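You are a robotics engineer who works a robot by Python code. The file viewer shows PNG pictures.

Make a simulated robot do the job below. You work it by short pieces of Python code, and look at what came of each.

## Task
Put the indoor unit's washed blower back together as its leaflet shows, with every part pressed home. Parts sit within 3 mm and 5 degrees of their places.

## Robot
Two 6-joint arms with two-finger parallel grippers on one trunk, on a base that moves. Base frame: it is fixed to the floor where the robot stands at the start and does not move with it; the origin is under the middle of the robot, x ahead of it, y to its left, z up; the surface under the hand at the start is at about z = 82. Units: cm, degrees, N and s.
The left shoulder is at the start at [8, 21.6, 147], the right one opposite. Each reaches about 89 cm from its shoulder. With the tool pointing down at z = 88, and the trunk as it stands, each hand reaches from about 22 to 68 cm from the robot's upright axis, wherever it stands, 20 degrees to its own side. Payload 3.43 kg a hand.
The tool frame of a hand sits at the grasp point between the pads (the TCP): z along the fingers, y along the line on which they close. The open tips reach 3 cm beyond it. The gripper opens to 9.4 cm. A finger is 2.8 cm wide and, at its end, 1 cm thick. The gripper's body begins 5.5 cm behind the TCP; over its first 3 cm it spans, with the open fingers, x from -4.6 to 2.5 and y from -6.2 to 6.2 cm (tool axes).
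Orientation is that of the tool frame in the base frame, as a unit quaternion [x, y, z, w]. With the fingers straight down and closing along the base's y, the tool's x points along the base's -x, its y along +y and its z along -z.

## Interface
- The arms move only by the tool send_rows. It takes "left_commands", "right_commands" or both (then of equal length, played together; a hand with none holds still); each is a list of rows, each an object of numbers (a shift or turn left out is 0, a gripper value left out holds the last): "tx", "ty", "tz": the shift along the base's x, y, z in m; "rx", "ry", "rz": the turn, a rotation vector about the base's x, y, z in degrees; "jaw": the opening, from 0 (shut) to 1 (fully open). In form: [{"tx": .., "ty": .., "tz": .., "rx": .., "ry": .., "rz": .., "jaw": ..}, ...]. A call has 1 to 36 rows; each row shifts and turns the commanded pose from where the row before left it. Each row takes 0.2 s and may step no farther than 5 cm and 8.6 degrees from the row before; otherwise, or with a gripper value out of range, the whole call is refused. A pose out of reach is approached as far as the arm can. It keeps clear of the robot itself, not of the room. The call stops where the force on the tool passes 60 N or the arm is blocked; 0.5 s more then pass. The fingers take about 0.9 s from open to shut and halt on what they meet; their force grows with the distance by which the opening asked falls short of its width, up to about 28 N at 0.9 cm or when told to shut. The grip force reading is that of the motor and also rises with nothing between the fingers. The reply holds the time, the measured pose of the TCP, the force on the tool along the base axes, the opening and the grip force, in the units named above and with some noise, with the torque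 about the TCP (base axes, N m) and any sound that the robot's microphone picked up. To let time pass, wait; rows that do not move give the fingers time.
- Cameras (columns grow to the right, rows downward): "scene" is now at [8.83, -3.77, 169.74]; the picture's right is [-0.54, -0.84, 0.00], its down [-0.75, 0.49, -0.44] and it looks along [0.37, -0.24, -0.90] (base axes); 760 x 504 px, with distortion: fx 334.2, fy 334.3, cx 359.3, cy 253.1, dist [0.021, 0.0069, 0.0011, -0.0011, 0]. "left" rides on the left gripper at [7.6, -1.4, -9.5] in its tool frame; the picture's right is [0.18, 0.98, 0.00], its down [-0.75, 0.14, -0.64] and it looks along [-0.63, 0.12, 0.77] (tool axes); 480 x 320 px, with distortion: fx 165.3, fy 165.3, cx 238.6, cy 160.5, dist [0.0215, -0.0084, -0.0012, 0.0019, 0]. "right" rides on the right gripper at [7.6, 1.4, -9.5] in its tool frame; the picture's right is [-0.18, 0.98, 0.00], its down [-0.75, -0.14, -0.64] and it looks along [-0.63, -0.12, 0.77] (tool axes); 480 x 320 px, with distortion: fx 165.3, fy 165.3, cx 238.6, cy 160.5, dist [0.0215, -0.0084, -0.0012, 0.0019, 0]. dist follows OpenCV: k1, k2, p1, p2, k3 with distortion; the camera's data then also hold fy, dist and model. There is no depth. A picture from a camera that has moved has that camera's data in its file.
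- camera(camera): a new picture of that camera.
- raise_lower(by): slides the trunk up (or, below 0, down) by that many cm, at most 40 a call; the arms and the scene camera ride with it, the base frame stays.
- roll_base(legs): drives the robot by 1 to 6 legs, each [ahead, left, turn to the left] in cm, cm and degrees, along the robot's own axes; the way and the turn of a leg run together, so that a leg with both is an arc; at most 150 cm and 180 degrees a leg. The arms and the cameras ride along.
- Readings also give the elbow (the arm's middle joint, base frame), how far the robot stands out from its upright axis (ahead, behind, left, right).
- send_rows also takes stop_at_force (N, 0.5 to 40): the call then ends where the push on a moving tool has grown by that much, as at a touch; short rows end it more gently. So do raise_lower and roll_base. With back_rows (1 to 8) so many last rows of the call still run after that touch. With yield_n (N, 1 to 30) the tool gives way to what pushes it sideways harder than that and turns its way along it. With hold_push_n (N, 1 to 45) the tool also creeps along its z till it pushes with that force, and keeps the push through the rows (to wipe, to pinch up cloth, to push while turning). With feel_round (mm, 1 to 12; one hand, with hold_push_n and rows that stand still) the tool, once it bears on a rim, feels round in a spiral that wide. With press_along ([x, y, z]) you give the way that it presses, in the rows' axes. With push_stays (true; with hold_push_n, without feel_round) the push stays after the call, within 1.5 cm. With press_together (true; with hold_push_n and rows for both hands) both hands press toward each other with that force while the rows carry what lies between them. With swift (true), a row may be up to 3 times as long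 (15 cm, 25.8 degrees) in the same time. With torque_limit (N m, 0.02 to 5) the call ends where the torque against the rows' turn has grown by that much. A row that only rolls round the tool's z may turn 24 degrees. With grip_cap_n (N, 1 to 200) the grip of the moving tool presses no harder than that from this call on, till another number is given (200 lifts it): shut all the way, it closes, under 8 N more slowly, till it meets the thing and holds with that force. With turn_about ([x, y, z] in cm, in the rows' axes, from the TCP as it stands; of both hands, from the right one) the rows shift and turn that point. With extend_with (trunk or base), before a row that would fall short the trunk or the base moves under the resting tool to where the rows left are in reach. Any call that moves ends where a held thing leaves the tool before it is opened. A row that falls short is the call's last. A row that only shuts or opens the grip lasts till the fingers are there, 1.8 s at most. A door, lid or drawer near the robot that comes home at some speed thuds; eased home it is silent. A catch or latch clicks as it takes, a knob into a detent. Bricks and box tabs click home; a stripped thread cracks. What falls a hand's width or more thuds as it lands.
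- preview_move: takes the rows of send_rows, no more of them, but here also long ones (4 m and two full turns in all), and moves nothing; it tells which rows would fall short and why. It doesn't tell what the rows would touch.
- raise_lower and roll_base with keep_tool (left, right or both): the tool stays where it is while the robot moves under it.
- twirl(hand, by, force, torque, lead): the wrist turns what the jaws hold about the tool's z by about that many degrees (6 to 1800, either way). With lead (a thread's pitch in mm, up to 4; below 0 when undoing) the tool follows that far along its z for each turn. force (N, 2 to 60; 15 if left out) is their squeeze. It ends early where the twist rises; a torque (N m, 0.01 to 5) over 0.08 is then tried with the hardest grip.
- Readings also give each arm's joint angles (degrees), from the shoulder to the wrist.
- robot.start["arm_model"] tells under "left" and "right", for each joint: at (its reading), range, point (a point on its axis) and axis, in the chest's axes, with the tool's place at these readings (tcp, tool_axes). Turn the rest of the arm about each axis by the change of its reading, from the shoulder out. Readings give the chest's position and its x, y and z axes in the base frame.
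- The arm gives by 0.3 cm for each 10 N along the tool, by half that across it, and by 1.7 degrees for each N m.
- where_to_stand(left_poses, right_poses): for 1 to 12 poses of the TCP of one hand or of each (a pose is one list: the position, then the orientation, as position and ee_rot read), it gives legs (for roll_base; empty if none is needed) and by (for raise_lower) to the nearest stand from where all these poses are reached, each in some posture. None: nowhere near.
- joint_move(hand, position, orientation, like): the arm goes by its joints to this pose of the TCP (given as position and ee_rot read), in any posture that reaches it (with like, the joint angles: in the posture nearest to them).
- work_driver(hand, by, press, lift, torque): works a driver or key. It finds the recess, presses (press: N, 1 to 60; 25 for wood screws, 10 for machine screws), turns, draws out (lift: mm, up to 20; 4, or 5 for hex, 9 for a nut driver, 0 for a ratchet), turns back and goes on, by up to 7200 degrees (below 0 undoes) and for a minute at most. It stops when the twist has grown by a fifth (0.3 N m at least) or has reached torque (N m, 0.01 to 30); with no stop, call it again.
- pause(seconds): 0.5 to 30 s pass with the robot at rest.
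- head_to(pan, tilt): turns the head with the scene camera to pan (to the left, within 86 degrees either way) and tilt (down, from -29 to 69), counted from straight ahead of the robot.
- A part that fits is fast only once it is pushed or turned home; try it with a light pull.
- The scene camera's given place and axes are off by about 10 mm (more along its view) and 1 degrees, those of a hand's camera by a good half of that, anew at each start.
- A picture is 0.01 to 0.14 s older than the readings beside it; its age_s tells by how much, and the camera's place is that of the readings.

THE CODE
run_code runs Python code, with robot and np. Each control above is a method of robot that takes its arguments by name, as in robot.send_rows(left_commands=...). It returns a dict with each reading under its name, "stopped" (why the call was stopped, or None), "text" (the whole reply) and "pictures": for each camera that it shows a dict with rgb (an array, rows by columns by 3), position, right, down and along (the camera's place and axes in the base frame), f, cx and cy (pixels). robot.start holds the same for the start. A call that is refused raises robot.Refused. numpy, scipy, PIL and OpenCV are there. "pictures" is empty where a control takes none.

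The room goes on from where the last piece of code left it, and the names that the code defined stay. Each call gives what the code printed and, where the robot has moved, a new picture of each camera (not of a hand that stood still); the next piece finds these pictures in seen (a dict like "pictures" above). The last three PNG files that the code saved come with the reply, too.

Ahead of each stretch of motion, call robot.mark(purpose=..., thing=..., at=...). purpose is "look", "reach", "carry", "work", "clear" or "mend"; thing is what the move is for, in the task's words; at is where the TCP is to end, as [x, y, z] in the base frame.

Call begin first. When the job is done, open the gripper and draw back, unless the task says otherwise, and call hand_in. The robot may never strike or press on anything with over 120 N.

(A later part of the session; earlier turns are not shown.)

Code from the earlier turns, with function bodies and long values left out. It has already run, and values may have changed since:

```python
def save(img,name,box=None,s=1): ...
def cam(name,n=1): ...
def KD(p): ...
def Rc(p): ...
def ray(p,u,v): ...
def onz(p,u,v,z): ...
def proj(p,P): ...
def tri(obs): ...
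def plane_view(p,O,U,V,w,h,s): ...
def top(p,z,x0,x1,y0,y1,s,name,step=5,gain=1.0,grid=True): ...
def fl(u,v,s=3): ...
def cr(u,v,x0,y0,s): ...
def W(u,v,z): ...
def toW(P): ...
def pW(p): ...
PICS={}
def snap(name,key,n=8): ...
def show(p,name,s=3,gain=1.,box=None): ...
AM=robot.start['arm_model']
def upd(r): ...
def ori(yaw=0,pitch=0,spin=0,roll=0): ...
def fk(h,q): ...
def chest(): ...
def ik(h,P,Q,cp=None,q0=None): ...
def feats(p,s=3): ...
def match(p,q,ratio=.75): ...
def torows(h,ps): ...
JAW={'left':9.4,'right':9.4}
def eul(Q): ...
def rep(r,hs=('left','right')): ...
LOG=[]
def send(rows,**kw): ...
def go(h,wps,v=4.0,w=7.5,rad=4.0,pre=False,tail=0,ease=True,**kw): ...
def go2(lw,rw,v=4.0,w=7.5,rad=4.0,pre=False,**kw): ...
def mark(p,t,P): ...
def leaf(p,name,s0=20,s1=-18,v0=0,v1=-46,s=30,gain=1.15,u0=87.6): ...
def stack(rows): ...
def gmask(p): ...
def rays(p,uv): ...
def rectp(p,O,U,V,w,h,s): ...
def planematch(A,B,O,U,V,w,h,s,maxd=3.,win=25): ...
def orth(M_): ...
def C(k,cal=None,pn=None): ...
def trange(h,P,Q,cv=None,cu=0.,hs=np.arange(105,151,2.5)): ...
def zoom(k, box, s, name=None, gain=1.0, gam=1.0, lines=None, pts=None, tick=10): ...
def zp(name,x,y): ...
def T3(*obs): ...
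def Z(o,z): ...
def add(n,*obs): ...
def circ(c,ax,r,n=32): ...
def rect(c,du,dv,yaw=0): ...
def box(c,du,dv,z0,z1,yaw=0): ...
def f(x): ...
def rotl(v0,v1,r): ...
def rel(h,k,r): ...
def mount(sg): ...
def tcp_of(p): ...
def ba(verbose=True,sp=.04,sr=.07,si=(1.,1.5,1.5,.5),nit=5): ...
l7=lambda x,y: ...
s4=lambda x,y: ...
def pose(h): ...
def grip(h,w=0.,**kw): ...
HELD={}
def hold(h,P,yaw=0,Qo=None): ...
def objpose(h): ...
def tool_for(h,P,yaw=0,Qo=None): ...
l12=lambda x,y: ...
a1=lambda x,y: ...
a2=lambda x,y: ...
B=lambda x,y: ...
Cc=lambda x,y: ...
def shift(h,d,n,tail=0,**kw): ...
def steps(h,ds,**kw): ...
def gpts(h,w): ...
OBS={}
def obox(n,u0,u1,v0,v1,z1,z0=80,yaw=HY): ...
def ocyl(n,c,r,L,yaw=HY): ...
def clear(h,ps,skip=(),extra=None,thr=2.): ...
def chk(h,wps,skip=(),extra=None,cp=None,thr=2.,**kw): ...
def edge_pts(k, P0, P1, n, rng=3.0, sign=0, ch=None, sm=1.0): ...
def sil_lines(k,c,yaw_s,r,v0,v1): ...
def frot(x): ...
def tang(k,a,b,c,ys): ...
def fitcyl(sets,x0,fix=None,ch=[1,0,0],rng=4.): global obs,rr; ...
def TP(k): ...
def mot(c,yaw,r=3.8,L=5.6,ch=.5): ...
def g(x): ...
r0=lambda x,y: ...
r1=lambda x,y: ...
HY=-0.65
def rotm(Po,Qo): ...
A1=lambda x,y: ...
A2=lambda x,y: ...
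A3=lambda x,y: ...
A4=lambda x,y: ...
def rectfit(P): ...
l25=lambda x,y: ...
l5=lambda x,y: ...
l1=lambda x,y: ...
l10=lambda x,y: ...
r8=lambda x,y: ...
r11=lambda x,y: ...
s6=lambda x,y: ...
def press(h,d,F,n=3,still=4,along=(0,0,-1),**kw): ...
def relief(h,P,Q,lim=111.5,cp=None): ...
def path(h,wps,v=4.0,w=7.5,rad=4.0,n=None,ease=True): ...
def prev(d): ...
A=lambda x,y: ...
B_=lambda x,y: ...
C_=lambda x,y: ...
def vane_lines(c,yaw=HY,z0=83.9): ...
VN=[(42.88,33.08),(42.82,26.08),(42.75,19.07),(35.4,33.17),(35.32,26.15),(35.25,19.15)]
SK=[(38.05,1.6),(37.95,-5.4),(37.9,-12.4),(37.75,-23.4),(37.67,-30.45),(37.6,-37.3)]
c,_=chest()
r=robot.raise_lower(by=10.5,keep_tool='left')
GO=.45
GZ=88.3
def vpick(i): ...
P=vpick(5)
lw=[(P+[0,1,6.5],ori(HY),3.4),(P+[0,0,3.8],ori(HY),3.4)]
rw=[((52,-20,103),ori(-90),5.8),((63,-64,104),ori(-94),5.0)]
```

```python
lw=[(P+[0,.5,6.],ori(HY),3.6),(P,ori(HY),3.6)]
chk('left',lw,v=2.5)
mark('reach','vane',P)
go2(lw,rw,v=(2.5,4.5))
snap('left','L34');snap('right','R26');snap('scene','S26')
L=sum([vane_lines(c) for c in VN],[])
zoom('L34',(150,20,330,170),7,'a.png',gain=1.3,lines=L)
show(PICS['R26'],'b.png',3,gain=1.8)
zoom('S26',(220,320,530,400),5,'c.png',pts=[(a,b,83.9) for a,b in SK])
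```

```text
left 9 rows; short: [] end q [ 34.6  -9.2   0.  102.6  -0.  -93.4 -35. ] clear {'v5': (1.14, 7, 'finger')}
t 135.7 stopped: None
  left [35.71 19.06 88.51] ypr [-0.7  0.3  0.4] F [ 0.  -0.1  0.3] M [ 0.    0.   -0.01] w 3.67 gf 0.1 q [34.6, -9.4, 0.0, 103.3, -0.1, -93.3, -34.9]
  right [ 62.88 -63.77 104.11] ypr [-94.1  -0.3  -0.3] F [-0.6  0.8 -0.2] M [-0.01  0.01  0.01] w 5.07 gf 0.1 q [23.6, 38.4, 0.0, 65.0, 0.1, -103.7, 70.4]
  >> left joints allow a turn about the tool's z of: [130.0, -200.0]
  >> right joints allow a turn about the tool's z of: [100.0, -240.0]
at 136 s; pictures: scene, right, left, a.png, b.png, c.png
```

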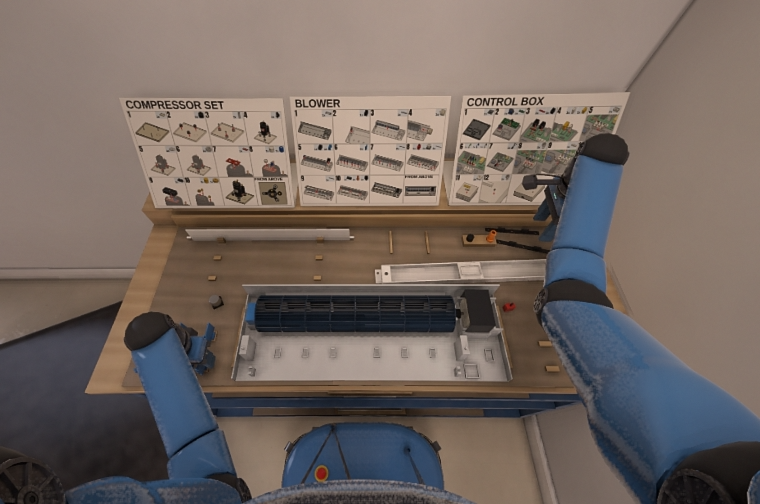

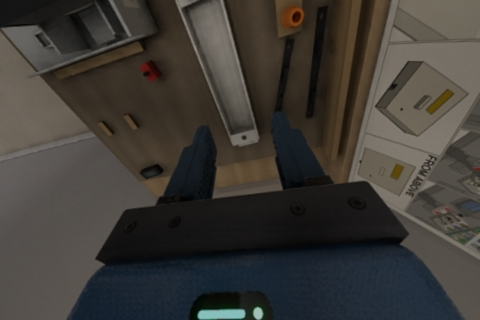

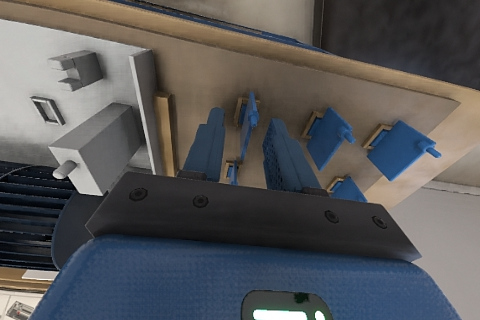

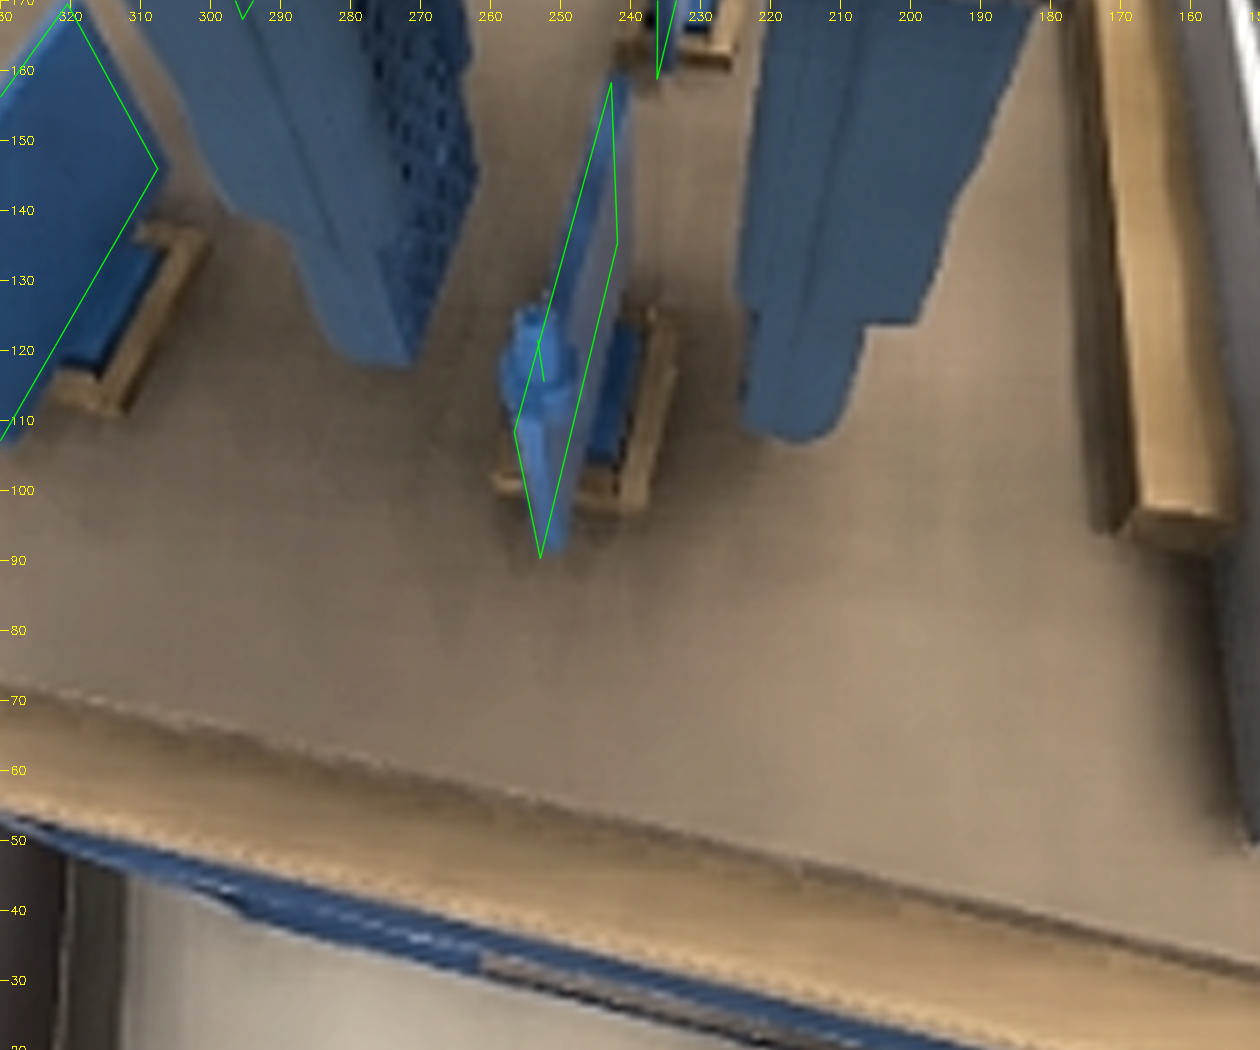

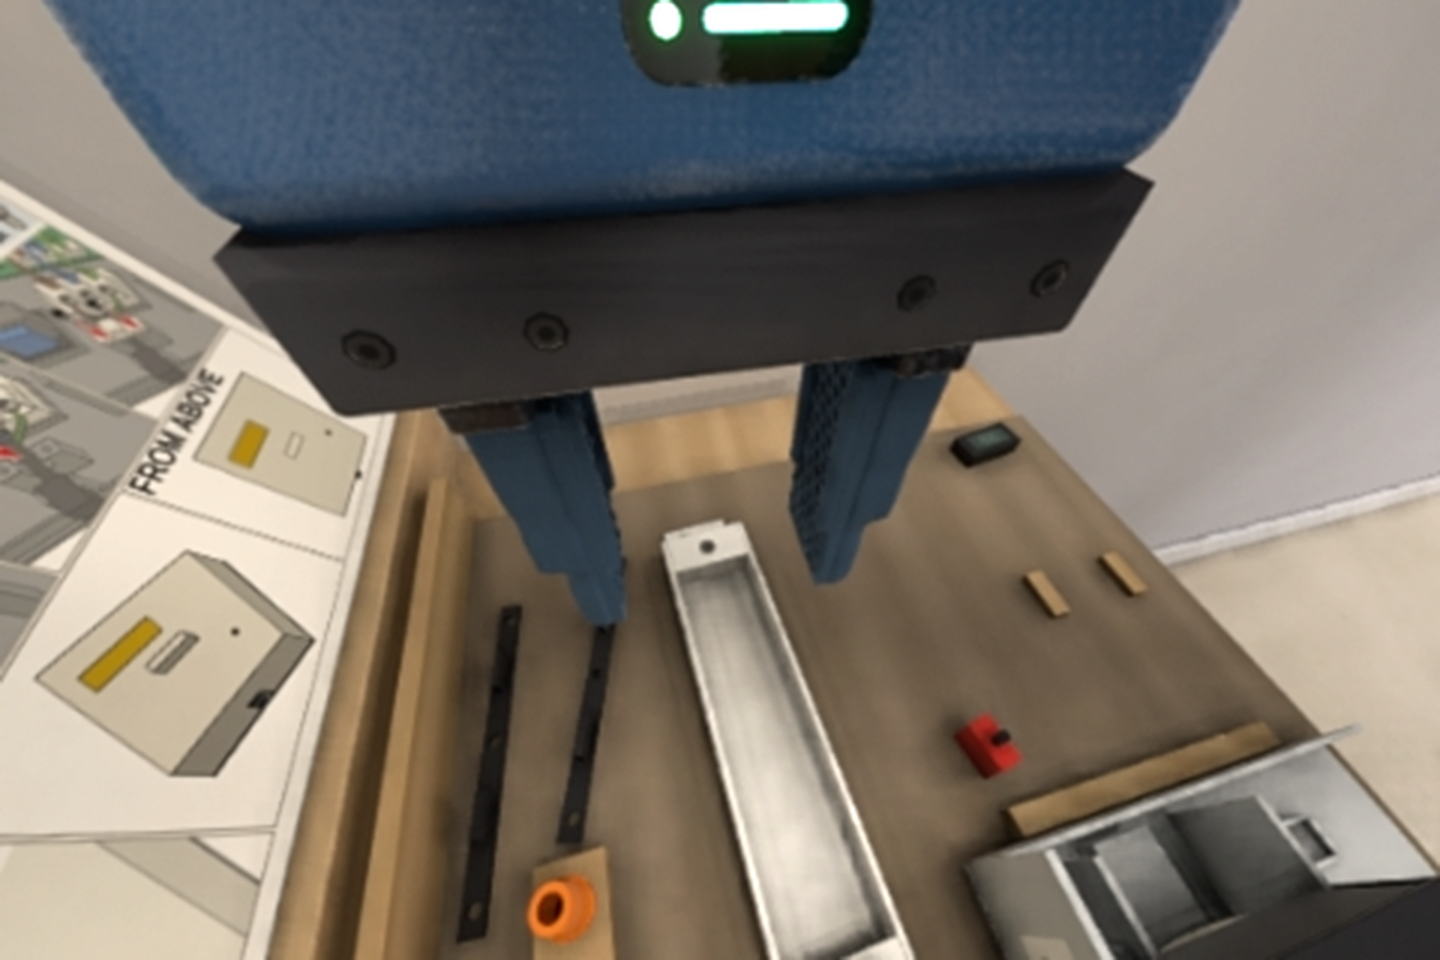

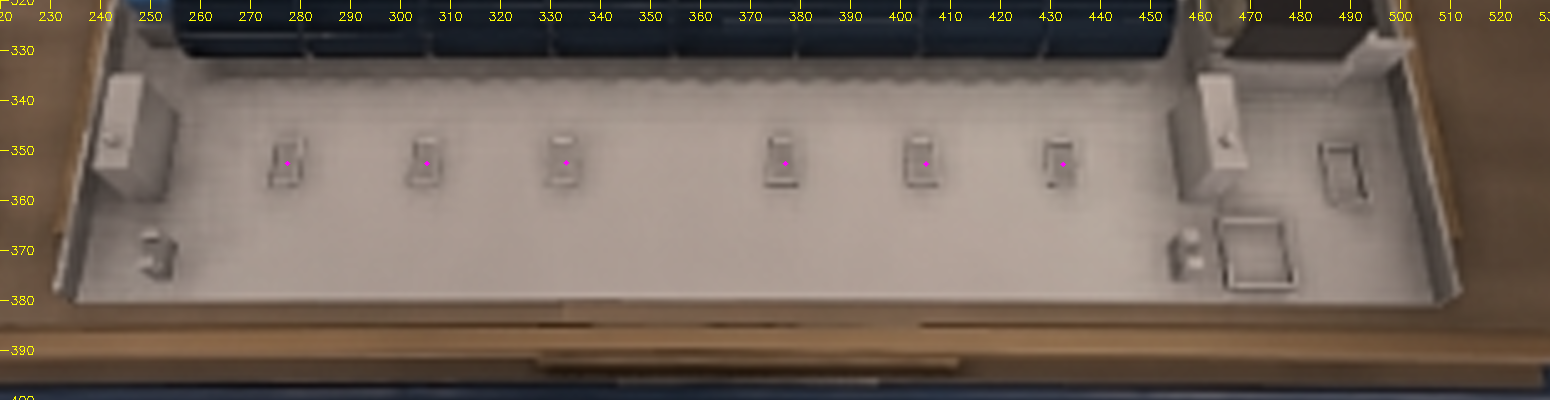

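```python
def sock_lines(c,z=83.9): return [rect([c[0],c[1],z],2.0,.9,HY),rect([c[0],c[1],z],2.6,1.5,HY)]
zoom('L34',(15,80,85,140),18,'a.png',gain=1.0,lines=sock_lines(SK[0]))
zoom('L34',(30,40,160,200),7,'b.png',gain=1.1,pts=[(37.26,7.85,91.3)])
```

```text
at 136 s; pictures: a.png, b.png
```

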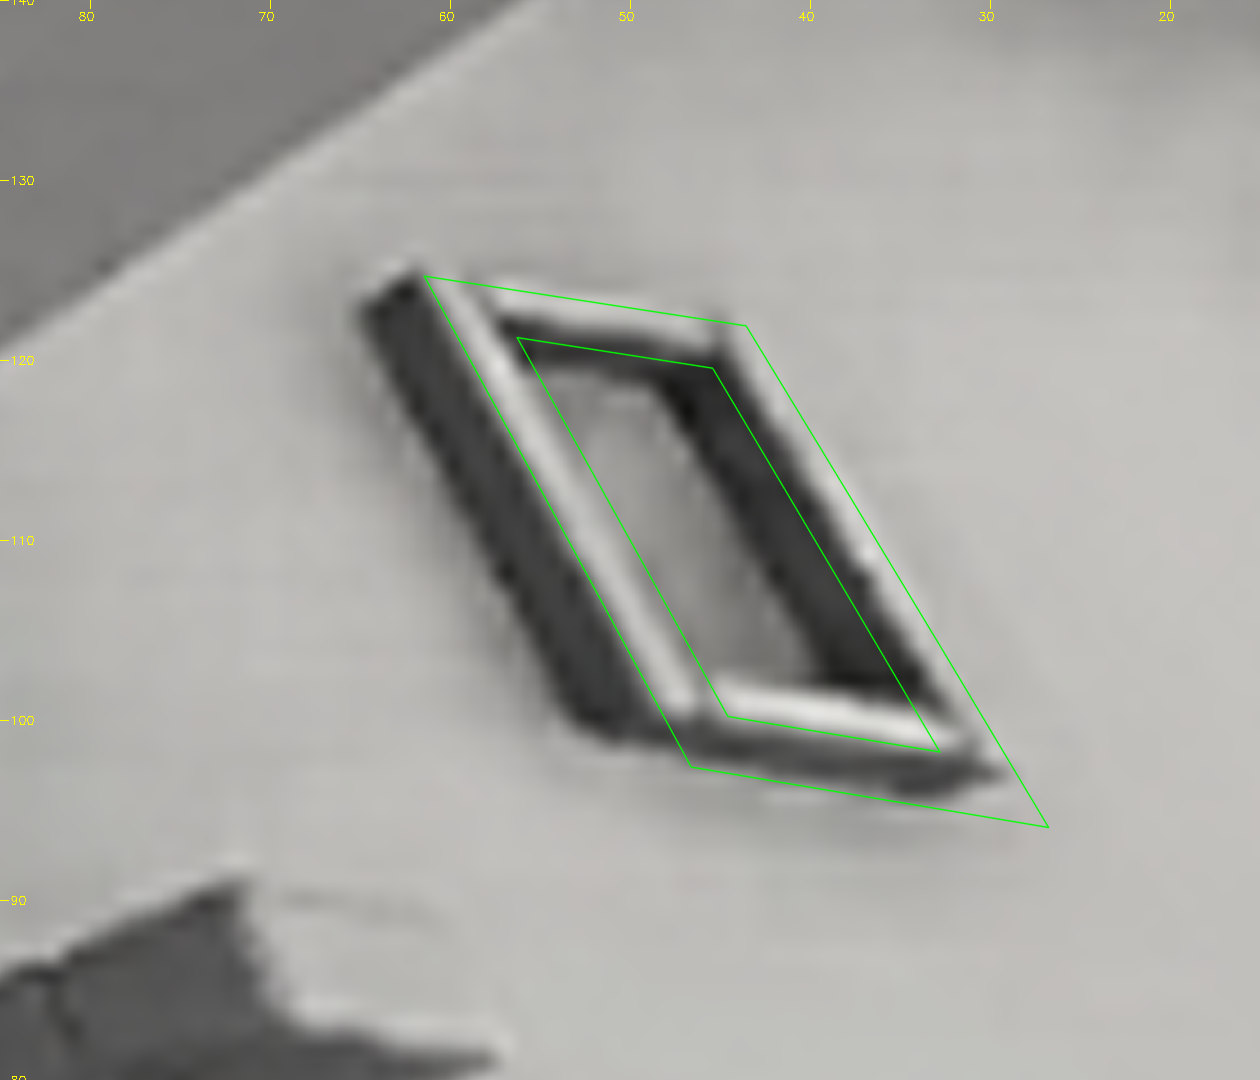

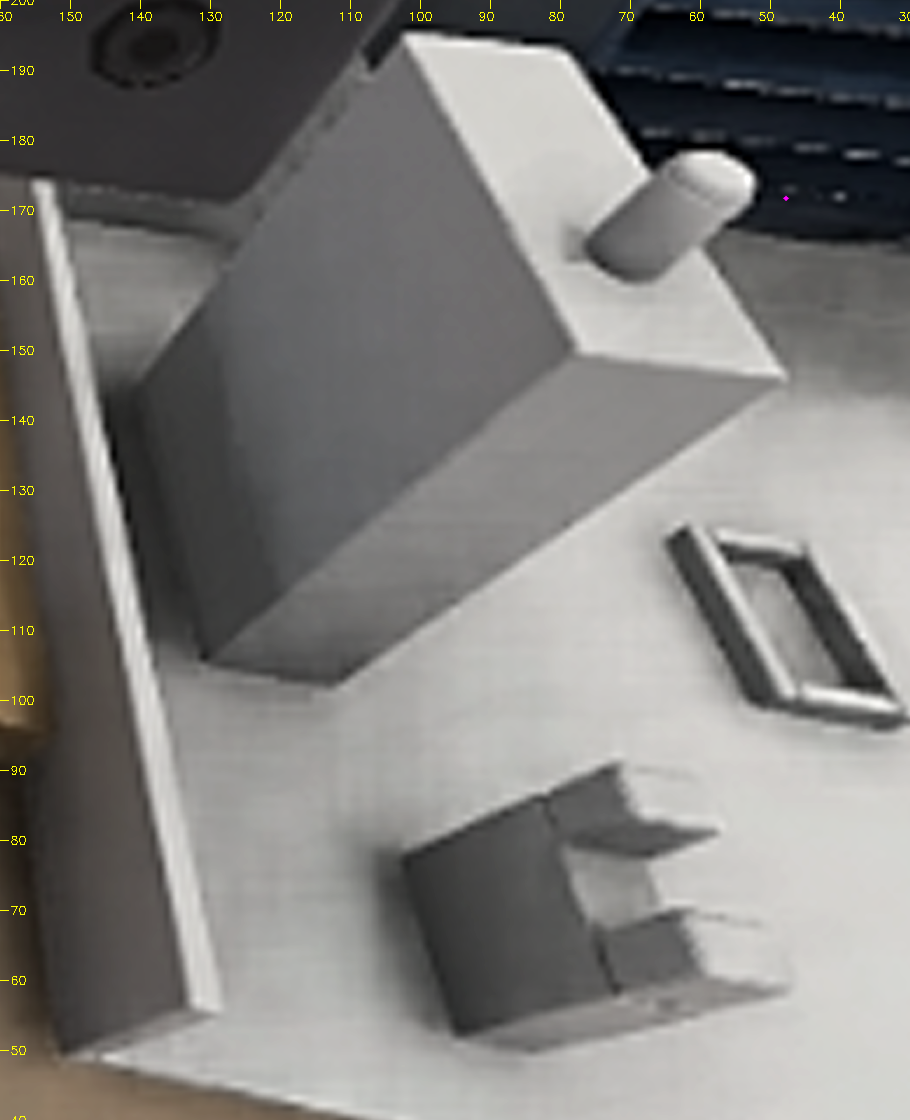

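```python
rectfit([Z(zp('a.png',*p),83.9) for p in[(462,292),(738,328),(985,742),(685,705)]])
grip('left',0)
snap('left','L35')
zoom('L35',(200,70,290,170),11,'a.png',gain=1.3,lines=vane_lines((35.3,19.08)))
```

```text
centre [38.2   1.56 83.9 ] side a 1.31 -88.3 side b 2.2 179.0
t 137.3 stopped: None
  left [35.79 19.06 88.48] ypr [-0.7  0.5  0.1] F [-0.1  2.  -0.4] M [ 0.09 -0.03  0.01] w 0.2 gf 28.5 q [34.8, -9.4, 0.0, 103.4, 0.2, -93.5, -35.1]
  >> left joints allow a turn about the tool's z of: [130.0, -200.0]
at 137 s; pictures: scene, left, a.png
```

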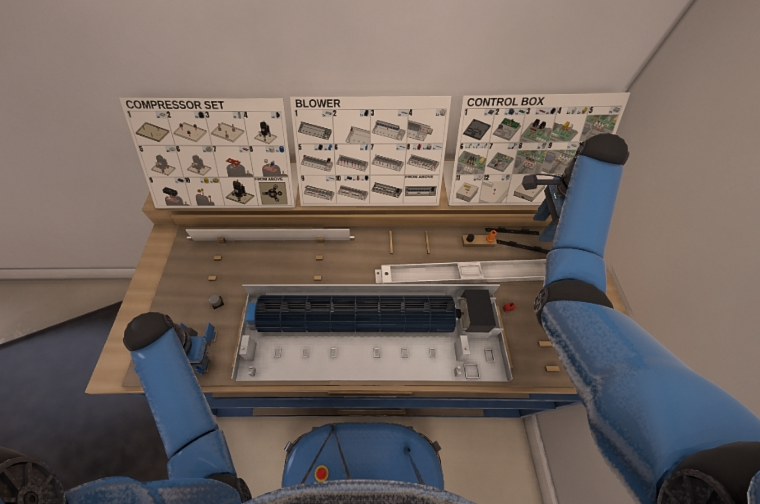

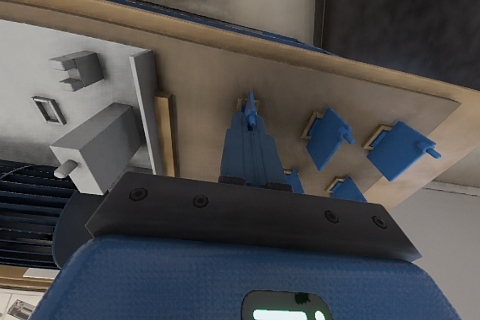

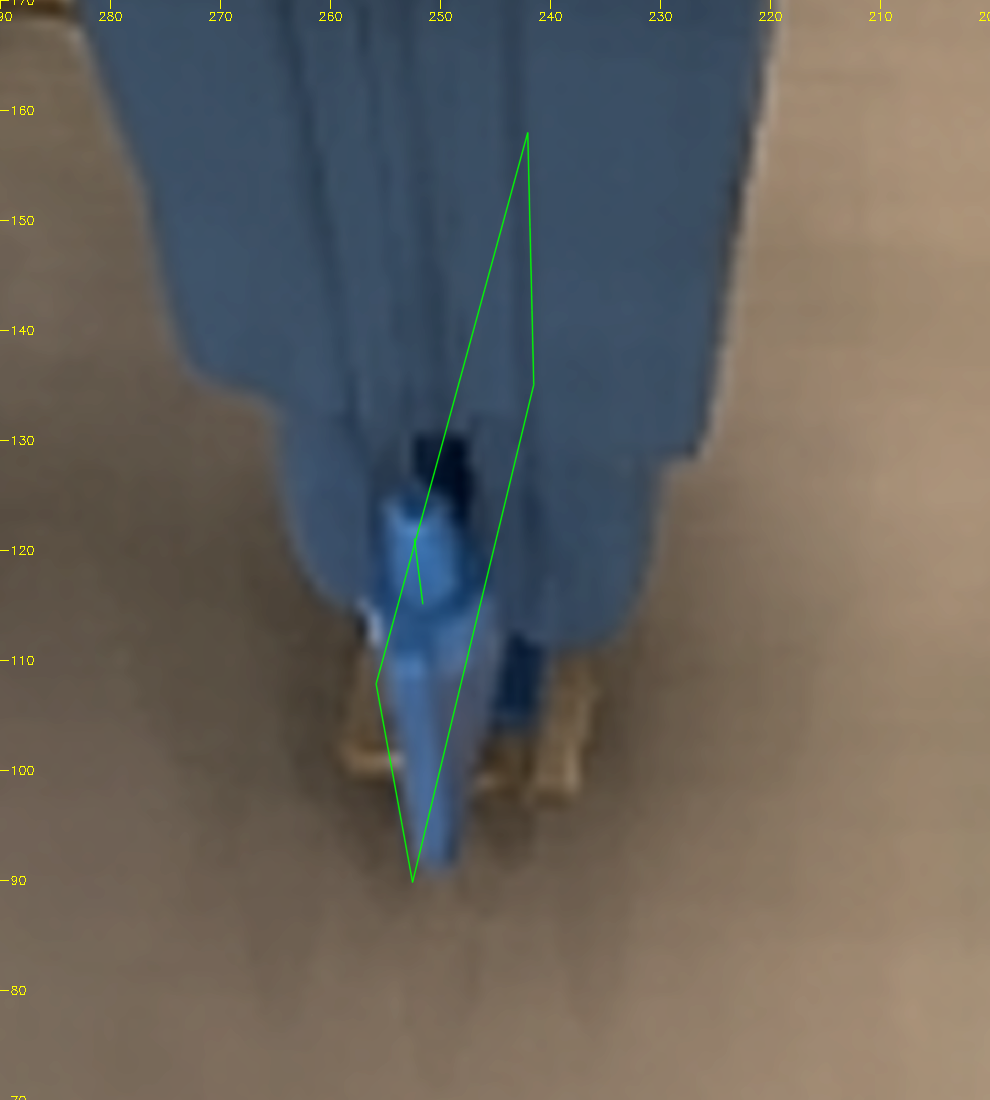

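```python
print(Z(zp('a.png',440,868),83.9),Z(zp('a.png',408,662),87.45),Z(zp('a.png',415,520),88.3))
VP=np.array([[a,b,c] for a in(-2.2,0,2.2) for b in(-.4,.4) for c in(.75,4.3)]+[[a,b,0] for a in(-1,1) for b in(-.4,.4)])
def vhold(u):
    Pt,Qt=pose('left'); y=eul(Qt)[0]
    Pm=Pt+Qt.apply([0,0,2.0])
    hold('left',(u,Pm[1]+(u-Pm[0])*np.tan(np.radians(y)),83.15),y)
    t,q=HELD['left']; t=t.copy(); t[1]=0; HELD['left']=(t,q); print('in hand',t.round(2))
vhold(35.33)
SK=[(38.2,1.6),(38.12,-5.4),(38.04,-12.4),(37.92,-23.35),(37.84,-30.35),(37.76,-37.3)]
def vcarry(k,zf=84.35):
    P0,Q0=pose('left'); T,Qt=tool_for('left',(*SK[k],zf),HY)
    w=[(P0+[0,0,3.0],Q0,None),(np.array([P0[0]*.6+.4*T[0],min(P0[1]-2.5,14.5),98.3]),Qt,None)]
    if k==0: w+=[(np.array([T[0]-.2,T[1]+1.5,98.3]),Qt,None)]
    else: w+=[(np.array([T[0]-.4,1.5,98.3]),Qt,None),(T+[-.2,1.5,6.],Qt,None)]
    return w+[(T+[0,0,2.5],Qt,None),(T,Qt,None)]
del OBS['v5']
w=vcarry(0); chk('left',w,extra=VP,v=3.0,rad=3.)
```

```text
[33.23 19.07 83.9 ] [33.27 19.1  87.45] [33.77 19.12 88.3 ]
in hand [0.5  0.   5.33]
left 11 rows; short: [] end q [ -1.4 -12.8   0.  108.1  -0.1 -94.9   1. ] clear {'table': (0.69, 0, 'held'), 'pegL': (1.73, 6, 'held'), 'rotor': (1.5, 10, 'held')}
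at 137 s; pictures: none, as the robot has not moved
```

```python
vhold(35.35)
w=vcarry(0); mark('carry','vane',w[-1][0]-[0,0,.9])
go('left',w,v=3.0,rad=3.,tail=2)
def vlook(key,k):
    snap('left',key); Po,Qo=objpose('left'); print('foot',Po.round(2),Qo.as_euler('ZYX',degrees=True).round(1))
    L=[rect([*SK[k],83.9],2.2,1.25,HY)]
    zoom(key,(215,65,285,135),14,'a.png',gain=1.1,lines=L,pts=[Po+Qo.apply([-2.15,0,.75])])
    L=[rect([*s,83.9],2.2,1.25,HY) for s in SK]
    zoom(key,(0,20,260,140),5.5,'b.png',gain=1.1,lines=L)
vlook('L36',0)
```

```text
in hand [0.48 0.   5.33]
t 140.0 stopped: None
  left [38.38  1.3  89.64] ypr [-0.7  0.2  0. ] F [-0.1  0.9  1. ] M [0.01 0.   0.  ] w 0.2 gf 27.9 q [-1.6, -13.0, 0.0, 108.5, -0.2, -95.1, 1.3]
  >> left joints allow a turn about the tool's z of: [170.0, -170.0]
foot [37.91  1.31 84.31] [-0.7  0.3 -0. ]
at 140 s; pictures: scene, left, a.png, b.png
```

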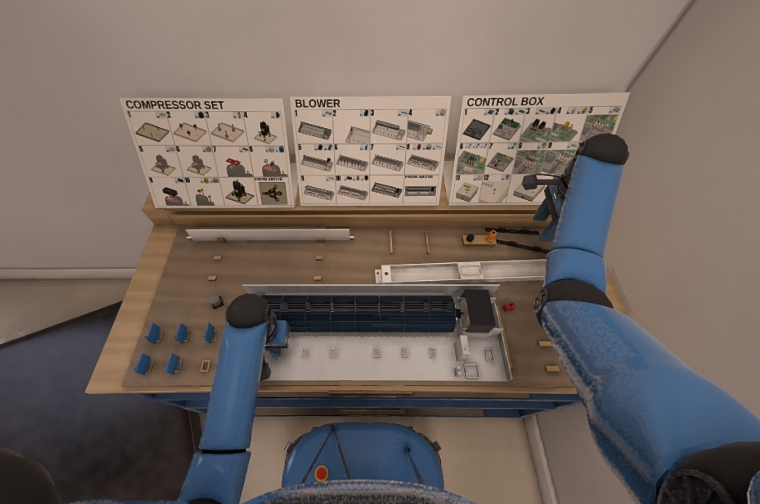

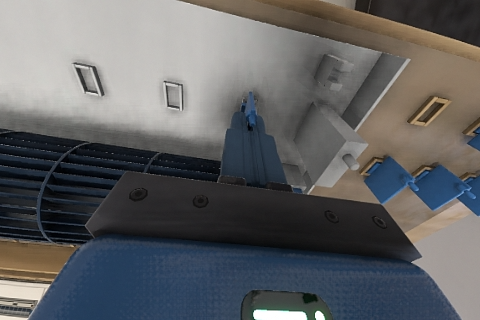

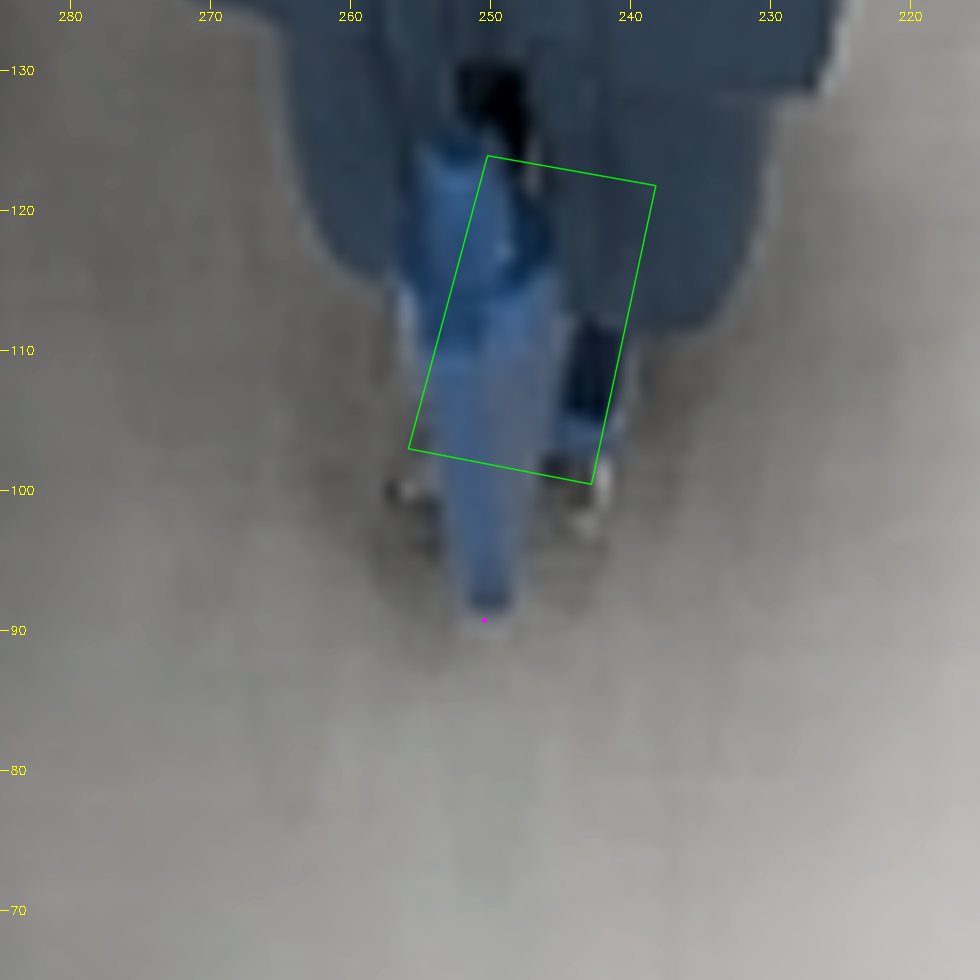

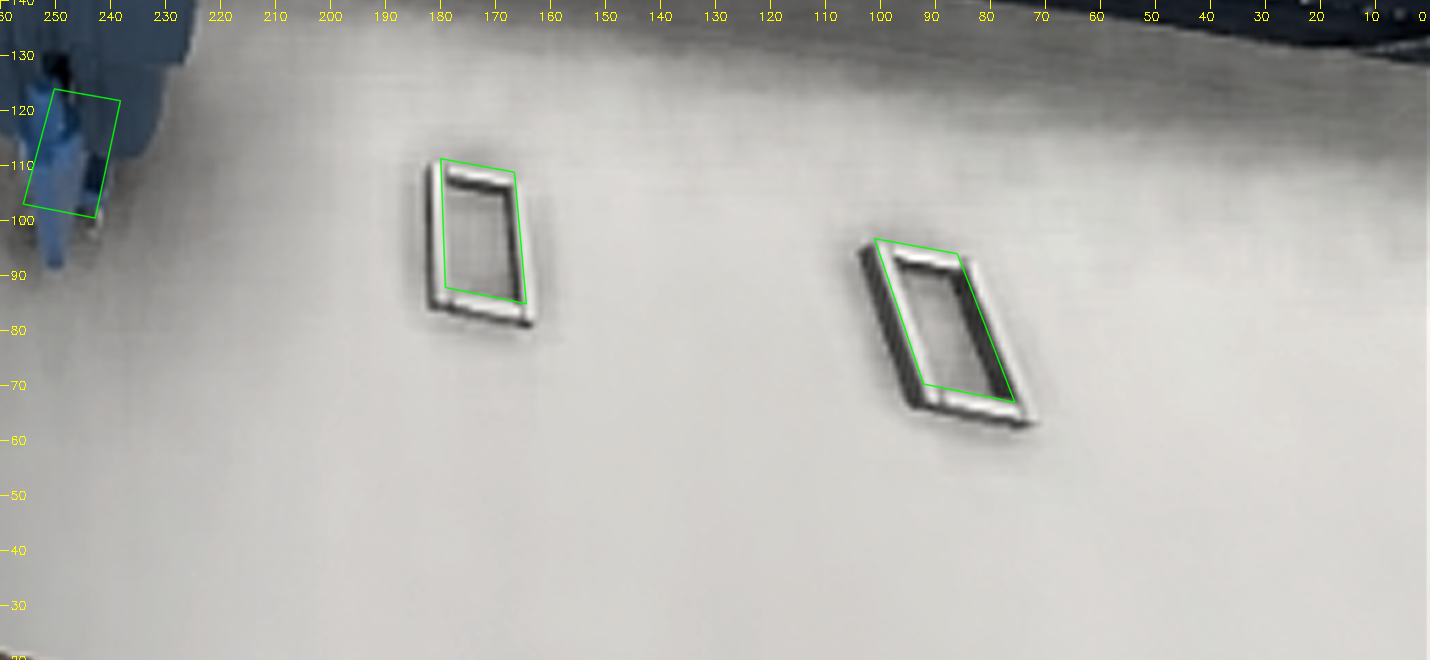

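```python
print([Z(zp('a.png',*p),83.9) for p in[(405,490),(598,522),(603,480)]])
zoom('L36',(155,72,192,118),22,'b.png',gain=.95)
zoom('L36',(65,55,110,102),22,'c.png',gain=.95)
zoom('L36',(400,85,465,135),16,'a.png',gain=1.1)
print(LOG[-1]['text'])
```

```text
[array([36.83,  2.19, 83.9 ]), array([36.86,  0.89, 83.9 ]), array([37.13,  0.91, 83.9 ])]
time: 140.0
left_position: [38.03, -5.77, 89.74]
left_ee_rot: [0.099, 0.995, 0.001, 0.004]
left_force: [0.1, 0.9, 1.0]
left_mean force: [-0.11, 0.04, -0.14]
left_moment: [0.01, 0.0, 0.0]
left_width: 0.2
left_gripper_force: 27.9
left_joint angles: [-1.6, -13.0, 0.0, 108.5, -0.2, -95.1, 1.3]
left_elbow: [6.7, 1.42, 110.7]
right_position: [49.84, -74.53, 104.22]
right_ee_rot: [0.793, 0.609, 0.001, -0.002]
right_force: [-0.1, -0.3, 0.2]
right_mean force: [0.11, 0.3, -0.05]
right_moment: [-0.02, 0.01, -0.03]
right_width: 5.07
right_gripper_force: 0.1
right_joint angles: [23.6, 38.4, 0.0, 65.1, 0.1, -103.7, 70.4]
right_elbow: [23.81, -56.27, 120.91]
left joints allow a turn about the tool's z of: [170.0, -170.0]
trunk travel left (down, up): [-80.3, 3.7]
robot x, y, heading: [-0.56, -19.37, -11.0]
stands out: [65.4, 33.7, 34.4, 49.4]
chest position: [-0.84, -19.49, 147.06]
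chest axes: [[0.9814, -0.1918, -0.0002], [0.1918, 0.9814, 0.0001], [0.0002, -0.0001, 1.0]]
head pan, tilt: [0.0, 58.0]
at 140 s; pictures: b.png, c.png, a.png
```

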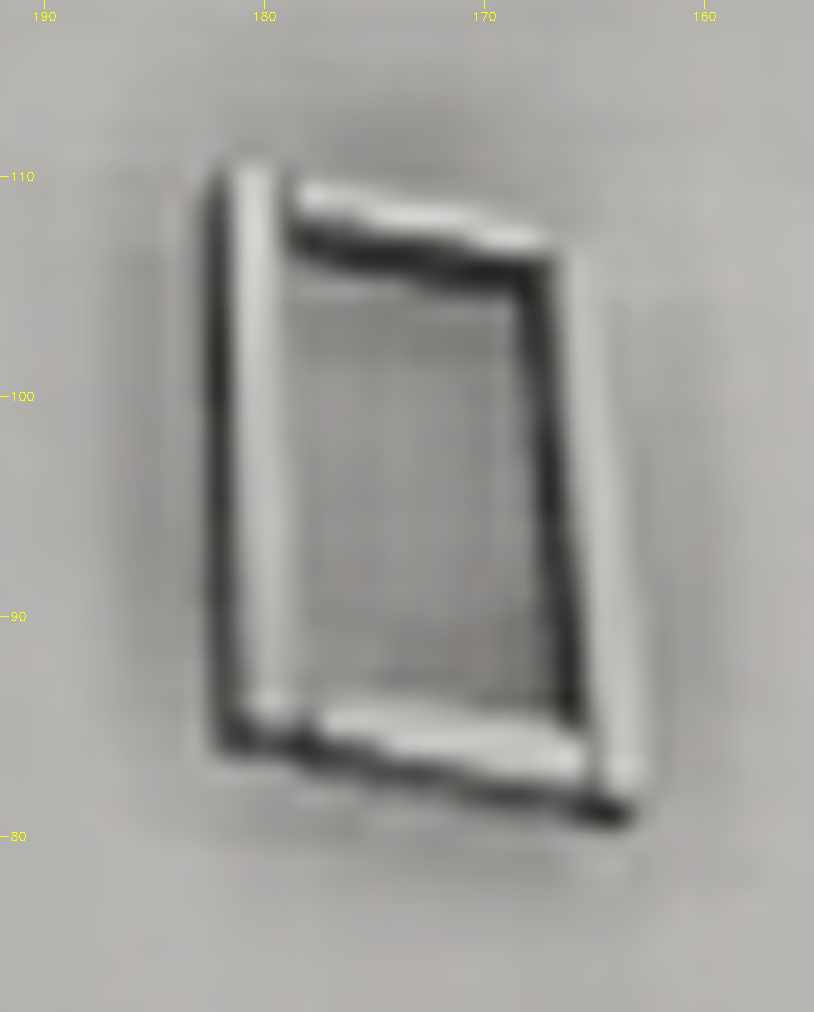

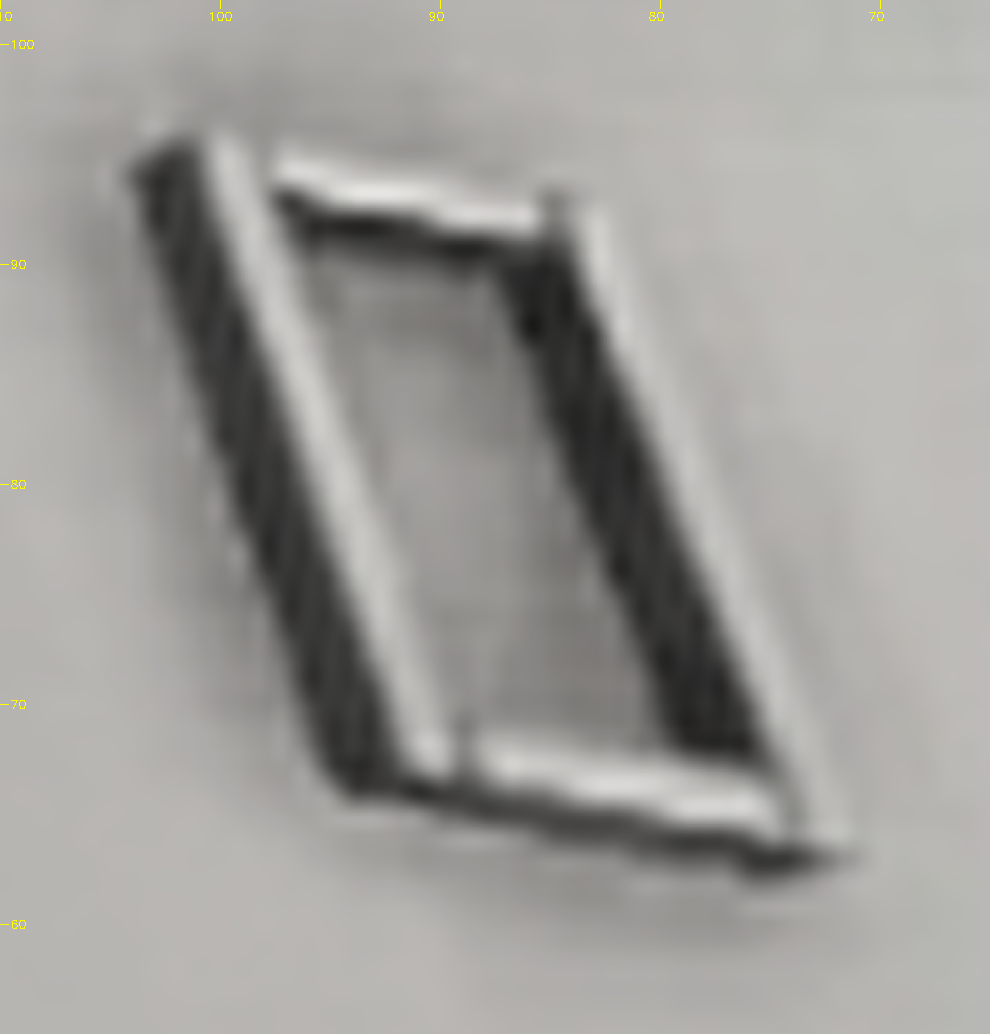

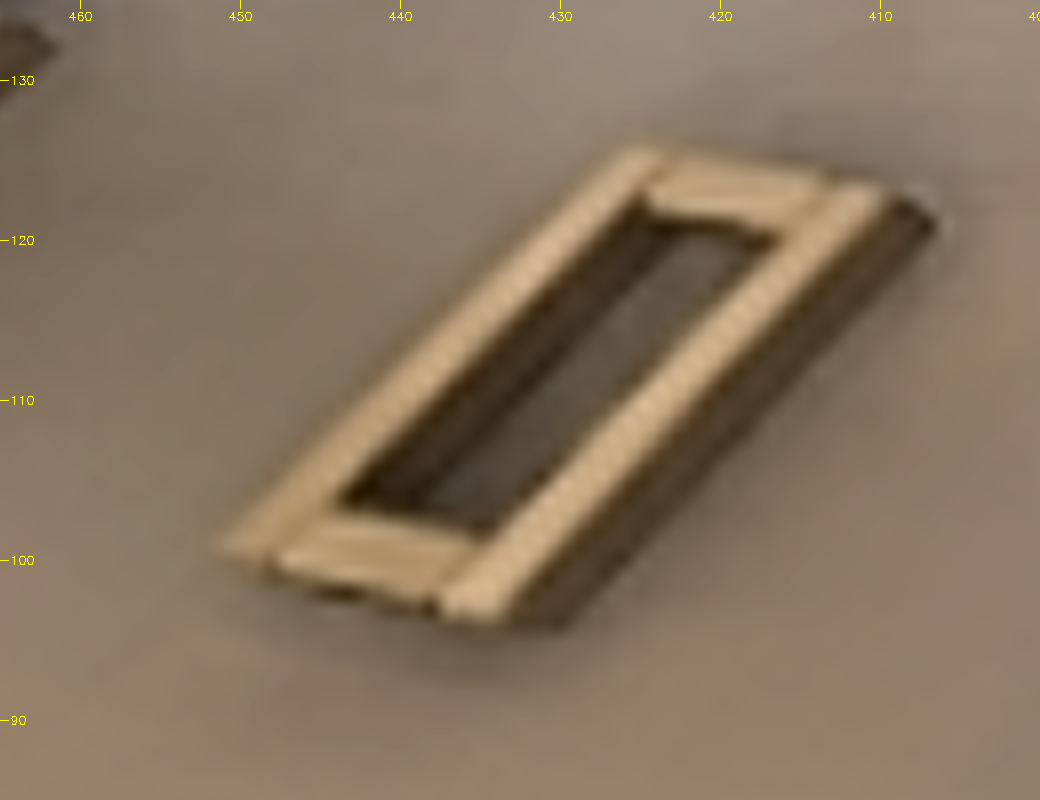

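```python
for z in(83.8,83.9,84.0):
    rectfit([Z(zp('b.png',*p),z) for p in[(255,188),(575,243),(620,765),(268,712)]])
    rectfit([Z(zp('c.png',*p),z) for p in[(232,160),(597,228),(828,822),(430,752)]])
for z in(83.6,83.7,83.8):
    rectfit([Z(zp('a.png',*p),z) for p in[(630,145),(897,195),(503,622),(215,548)]])
print([np.round(toW(x['left_position']),2) for x in PICS['L36']['reads']]); print(pose('left')[0])
```

```text
centre [37.99 -5.42 83.8 ] side a 1.36 -88.5 side b 2.2 179.0
centre [ 37.92 -12.61  83.8 ] side a 1.38 -90.0 side b 2.2 179.1
centre [37.95 -5.39 83.9 ] side a 1.35 -88.9 side b 2.19 179.0
centre [ 37.88 -12.53  83.9 ] side a 1.37 -90.0 side b 2.18 179.1
centre [37.9  -5.36 84.  ] side a 1.35 -88.7 side b 2.17 178.8
centre [ 37.84 -12.46  84.  ] side a 1.36 -89.8 side b 2.18 179.1
centre [35.15 19.11 83.6 ] side a 2.01 -90.7 side b 2.71 179.8
centre [35.12 18.99 83.7 ] side a 2.0 -91.0 side b 2.69 179.7
centre [35.1  18.86 83.8 ] side a 1.99 -90.9 side b 2.67 179.7
Traceback (most recent call last):
  File "code109", line 6, in <module>
    print([np.round(toW(x['left_position']),2) for x in PICS['L36']['reads']]); print(pose('left')[0])
                        ~^^^^^^^^^^^^^^^^^
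KeyError: 'left_position'
at 140 s; pictures: none, as the robot has not moved
```

```python
SK=[(38.0,1.58),(37.93,-5.4),(37.85,-12.42),(37.72,-23.35),(37.64,-30.35),(37.56,-37.3)]
def vdown(k,du=0.,dv=0.,F=12,extra=.5):
    Po,Qo=objpose('left'); d=np.array([SK[k][0]+du-Po[0],SK[k][1]+dv-Po[1]]); H=Po[2]-83.45+extra
    n=int(np.ceil((H-.15)/.25)); print('shift',d.round(2),'depth',round(H,2))
    mark('work','vane',pose('left')[0]+[d[0],d[1],83.45-Po[2]])
    r=steps('left',[(d[0],d[1],-.15)]+[(0,0,-(H-.15)/n)]*n,stop_at_force=F)
    Po,Qo=objpose('left'); print('foot',Po.round(2),Qo.as_euler('ZYX',degrees=True).round(1))
vdown(0)
snap('left','L37'); zoom('L37',(215,65,285,135),14,'a.png',gain=1.3)
```

```text
shift [0.09 0.27] depth 1.36
t 141.9 stopped: stopped in row 6 (left hand): the force on the tool changed by as much as was asked; the commanded pose now lies on the row's line, as far along as the tool got
  left [38.55  1.78 88.94] ypr [-0.6  0.3 -0. ] F [ 0.2 -2.   1.2] M [-0.11 -0.04  0.01] w 0.2 gf 27.7 q [-0.6, -13.0, 0.0, 107.2, 0.0, -93.8, 0.3]
  >> left joints allow a turn about the tool's z of: [170.0, -170.0]
  >> heard: snap
  >> stopped in row 6 (left hand): the force on the tool changed by as much as was asked; the commanded pose now lies on the row's line, as far along as the tool got
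foot [38.1   1.78 83.6 ] [-0.6  0.2 -0.1]
at 142 s; pictures: scene, left, a.png
```

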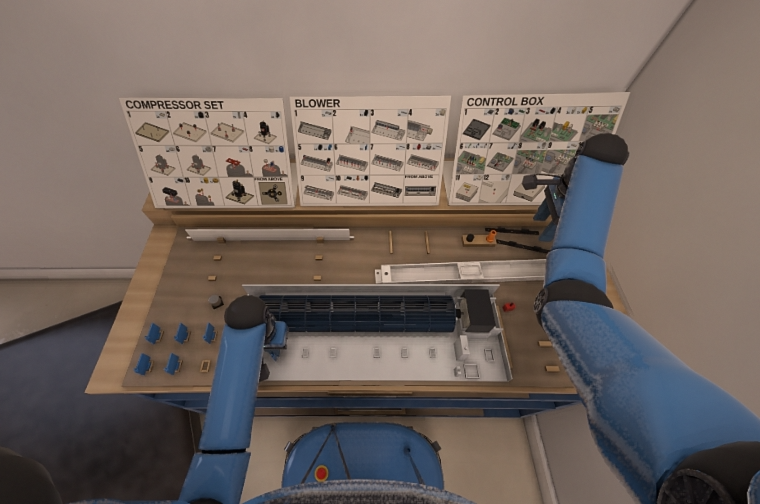

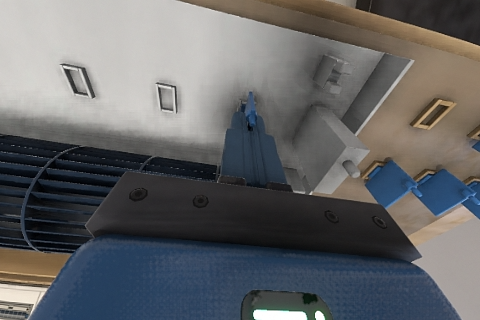

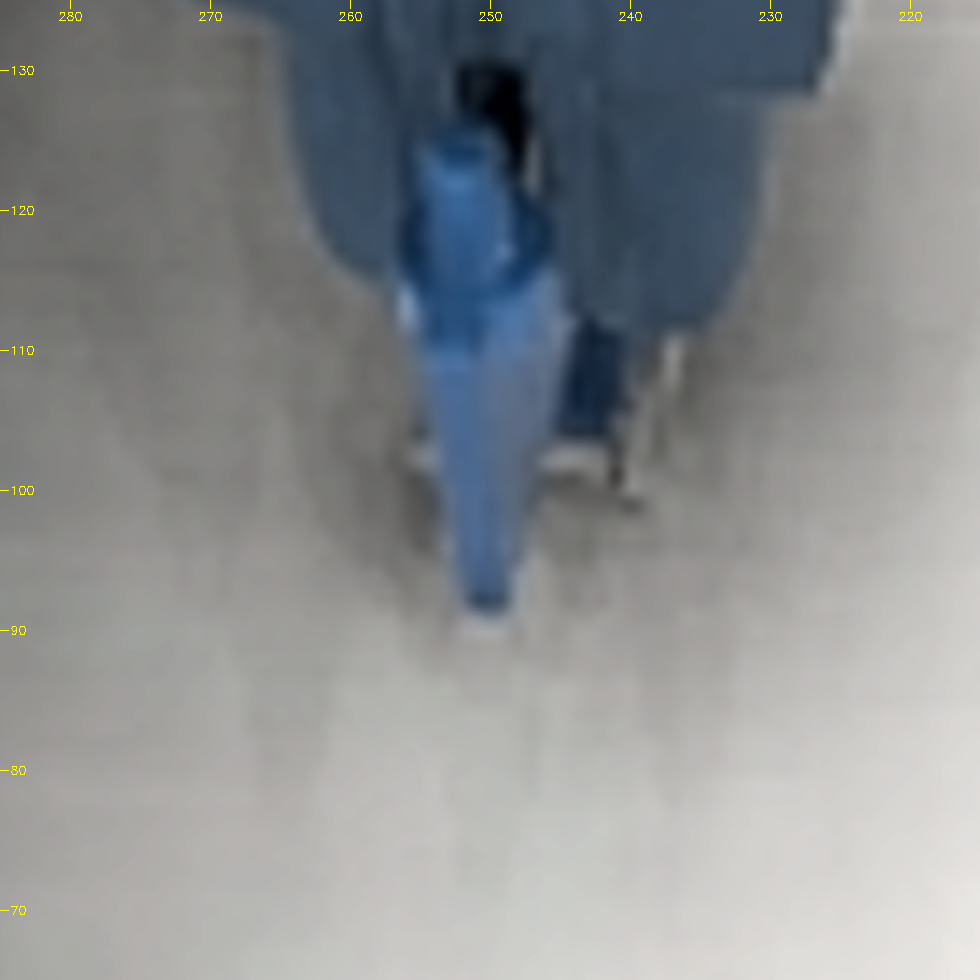

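```python
def placed(k): obox('p%d'%k,SK[k][0]-2.2,SK[k][0]+2.25,SK[k][1]-.4,SK[k][1]+.4,88.75)
placed(0)
VN=[(42.88,33.08),(42.82,26.08),(42.77,19.07),(35.48,33.17),(35.42,26.15),(35.35,19.12)]
GO=.45;GZ=88.35;JW=3.4
def vreturn(i,run=True):
    P0,Q0=pose('left'); P=vpick(i); Q=ori(HY)
    w=[(P0+[0,0,4.5],Q,JW)]
    if P0[1]<0: w+=[(P0+[0,2.5,6.5],Q,JW),(np.array([P0[0]*.7+P[0]*.3,3.,96.3]),Q,JW)]
    else: w+=[(P0+[0,1.2,7.4],Q,JW)]
    w+=[(np.array([P[0],P[1]-2.,96.]),Q,JW),(P+[0,0,4.2],Q,JW),(P,Q,JW)]
    JAW['left']=JW
    chk('left',w,v=3.5,rad=2.5,thr=1.6)
    if not run: return
    rows=[{'jaw':JW/9.4}]+torows('left',path('left',w,3.5,7.5,2.5))
    mark('reach','vane',P); send({'left':rows})
vreturn(2,False)
```

```text
left 10 rows; short: [] end q [ 27.8   1.4   0.   91.5   0.  -92.9 -28.2] clear {'p0': (1.1, 0, 'finger'), 'v2': (1.28, 8, 'finger')}
at 142 s; pictures: none, as the robot has not moved
```

```python
mark('clear','vane',pose('left')[0]+[0,0,5])
vreturn(2)
def vsee(key,i):
    snap('left',key); zoom(key,(205,65,295,170),9,'a.png',gain=1.3,lines=vane_lines(VN[i]))
vsee('L38',2)
zoom('L38',(0,20,200,200),5,'b.png',gain=1.1,lines=vane_lines((38.05,1.62),z0=84.3))
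```

```text
left 10 rows; short: [] end q [ 27.8   1.4   0.   91.5   0.  -92.9 -28.2] clear {'p0': (1.1, 0, 'finger'), 'v2': (1.28, 8, 'finger')}
t 145.2 stopped: None
  left [43.29 18.87 88.3 ] ypr [-0.6 -0.3 -0. ] F [ 0.3 -0.6 -0.4] M [ 0.01 -0.03  0.02] w 3.42 gf 0.1 q [27.7, 1.3, 0.0, 92.0, -0.1, -93.3, -28.0]
  >> left joints allow a turn about the tool's z of: [140.0, -200.0]
at 145 s; pictures: scene, left, a.png, b.png
```

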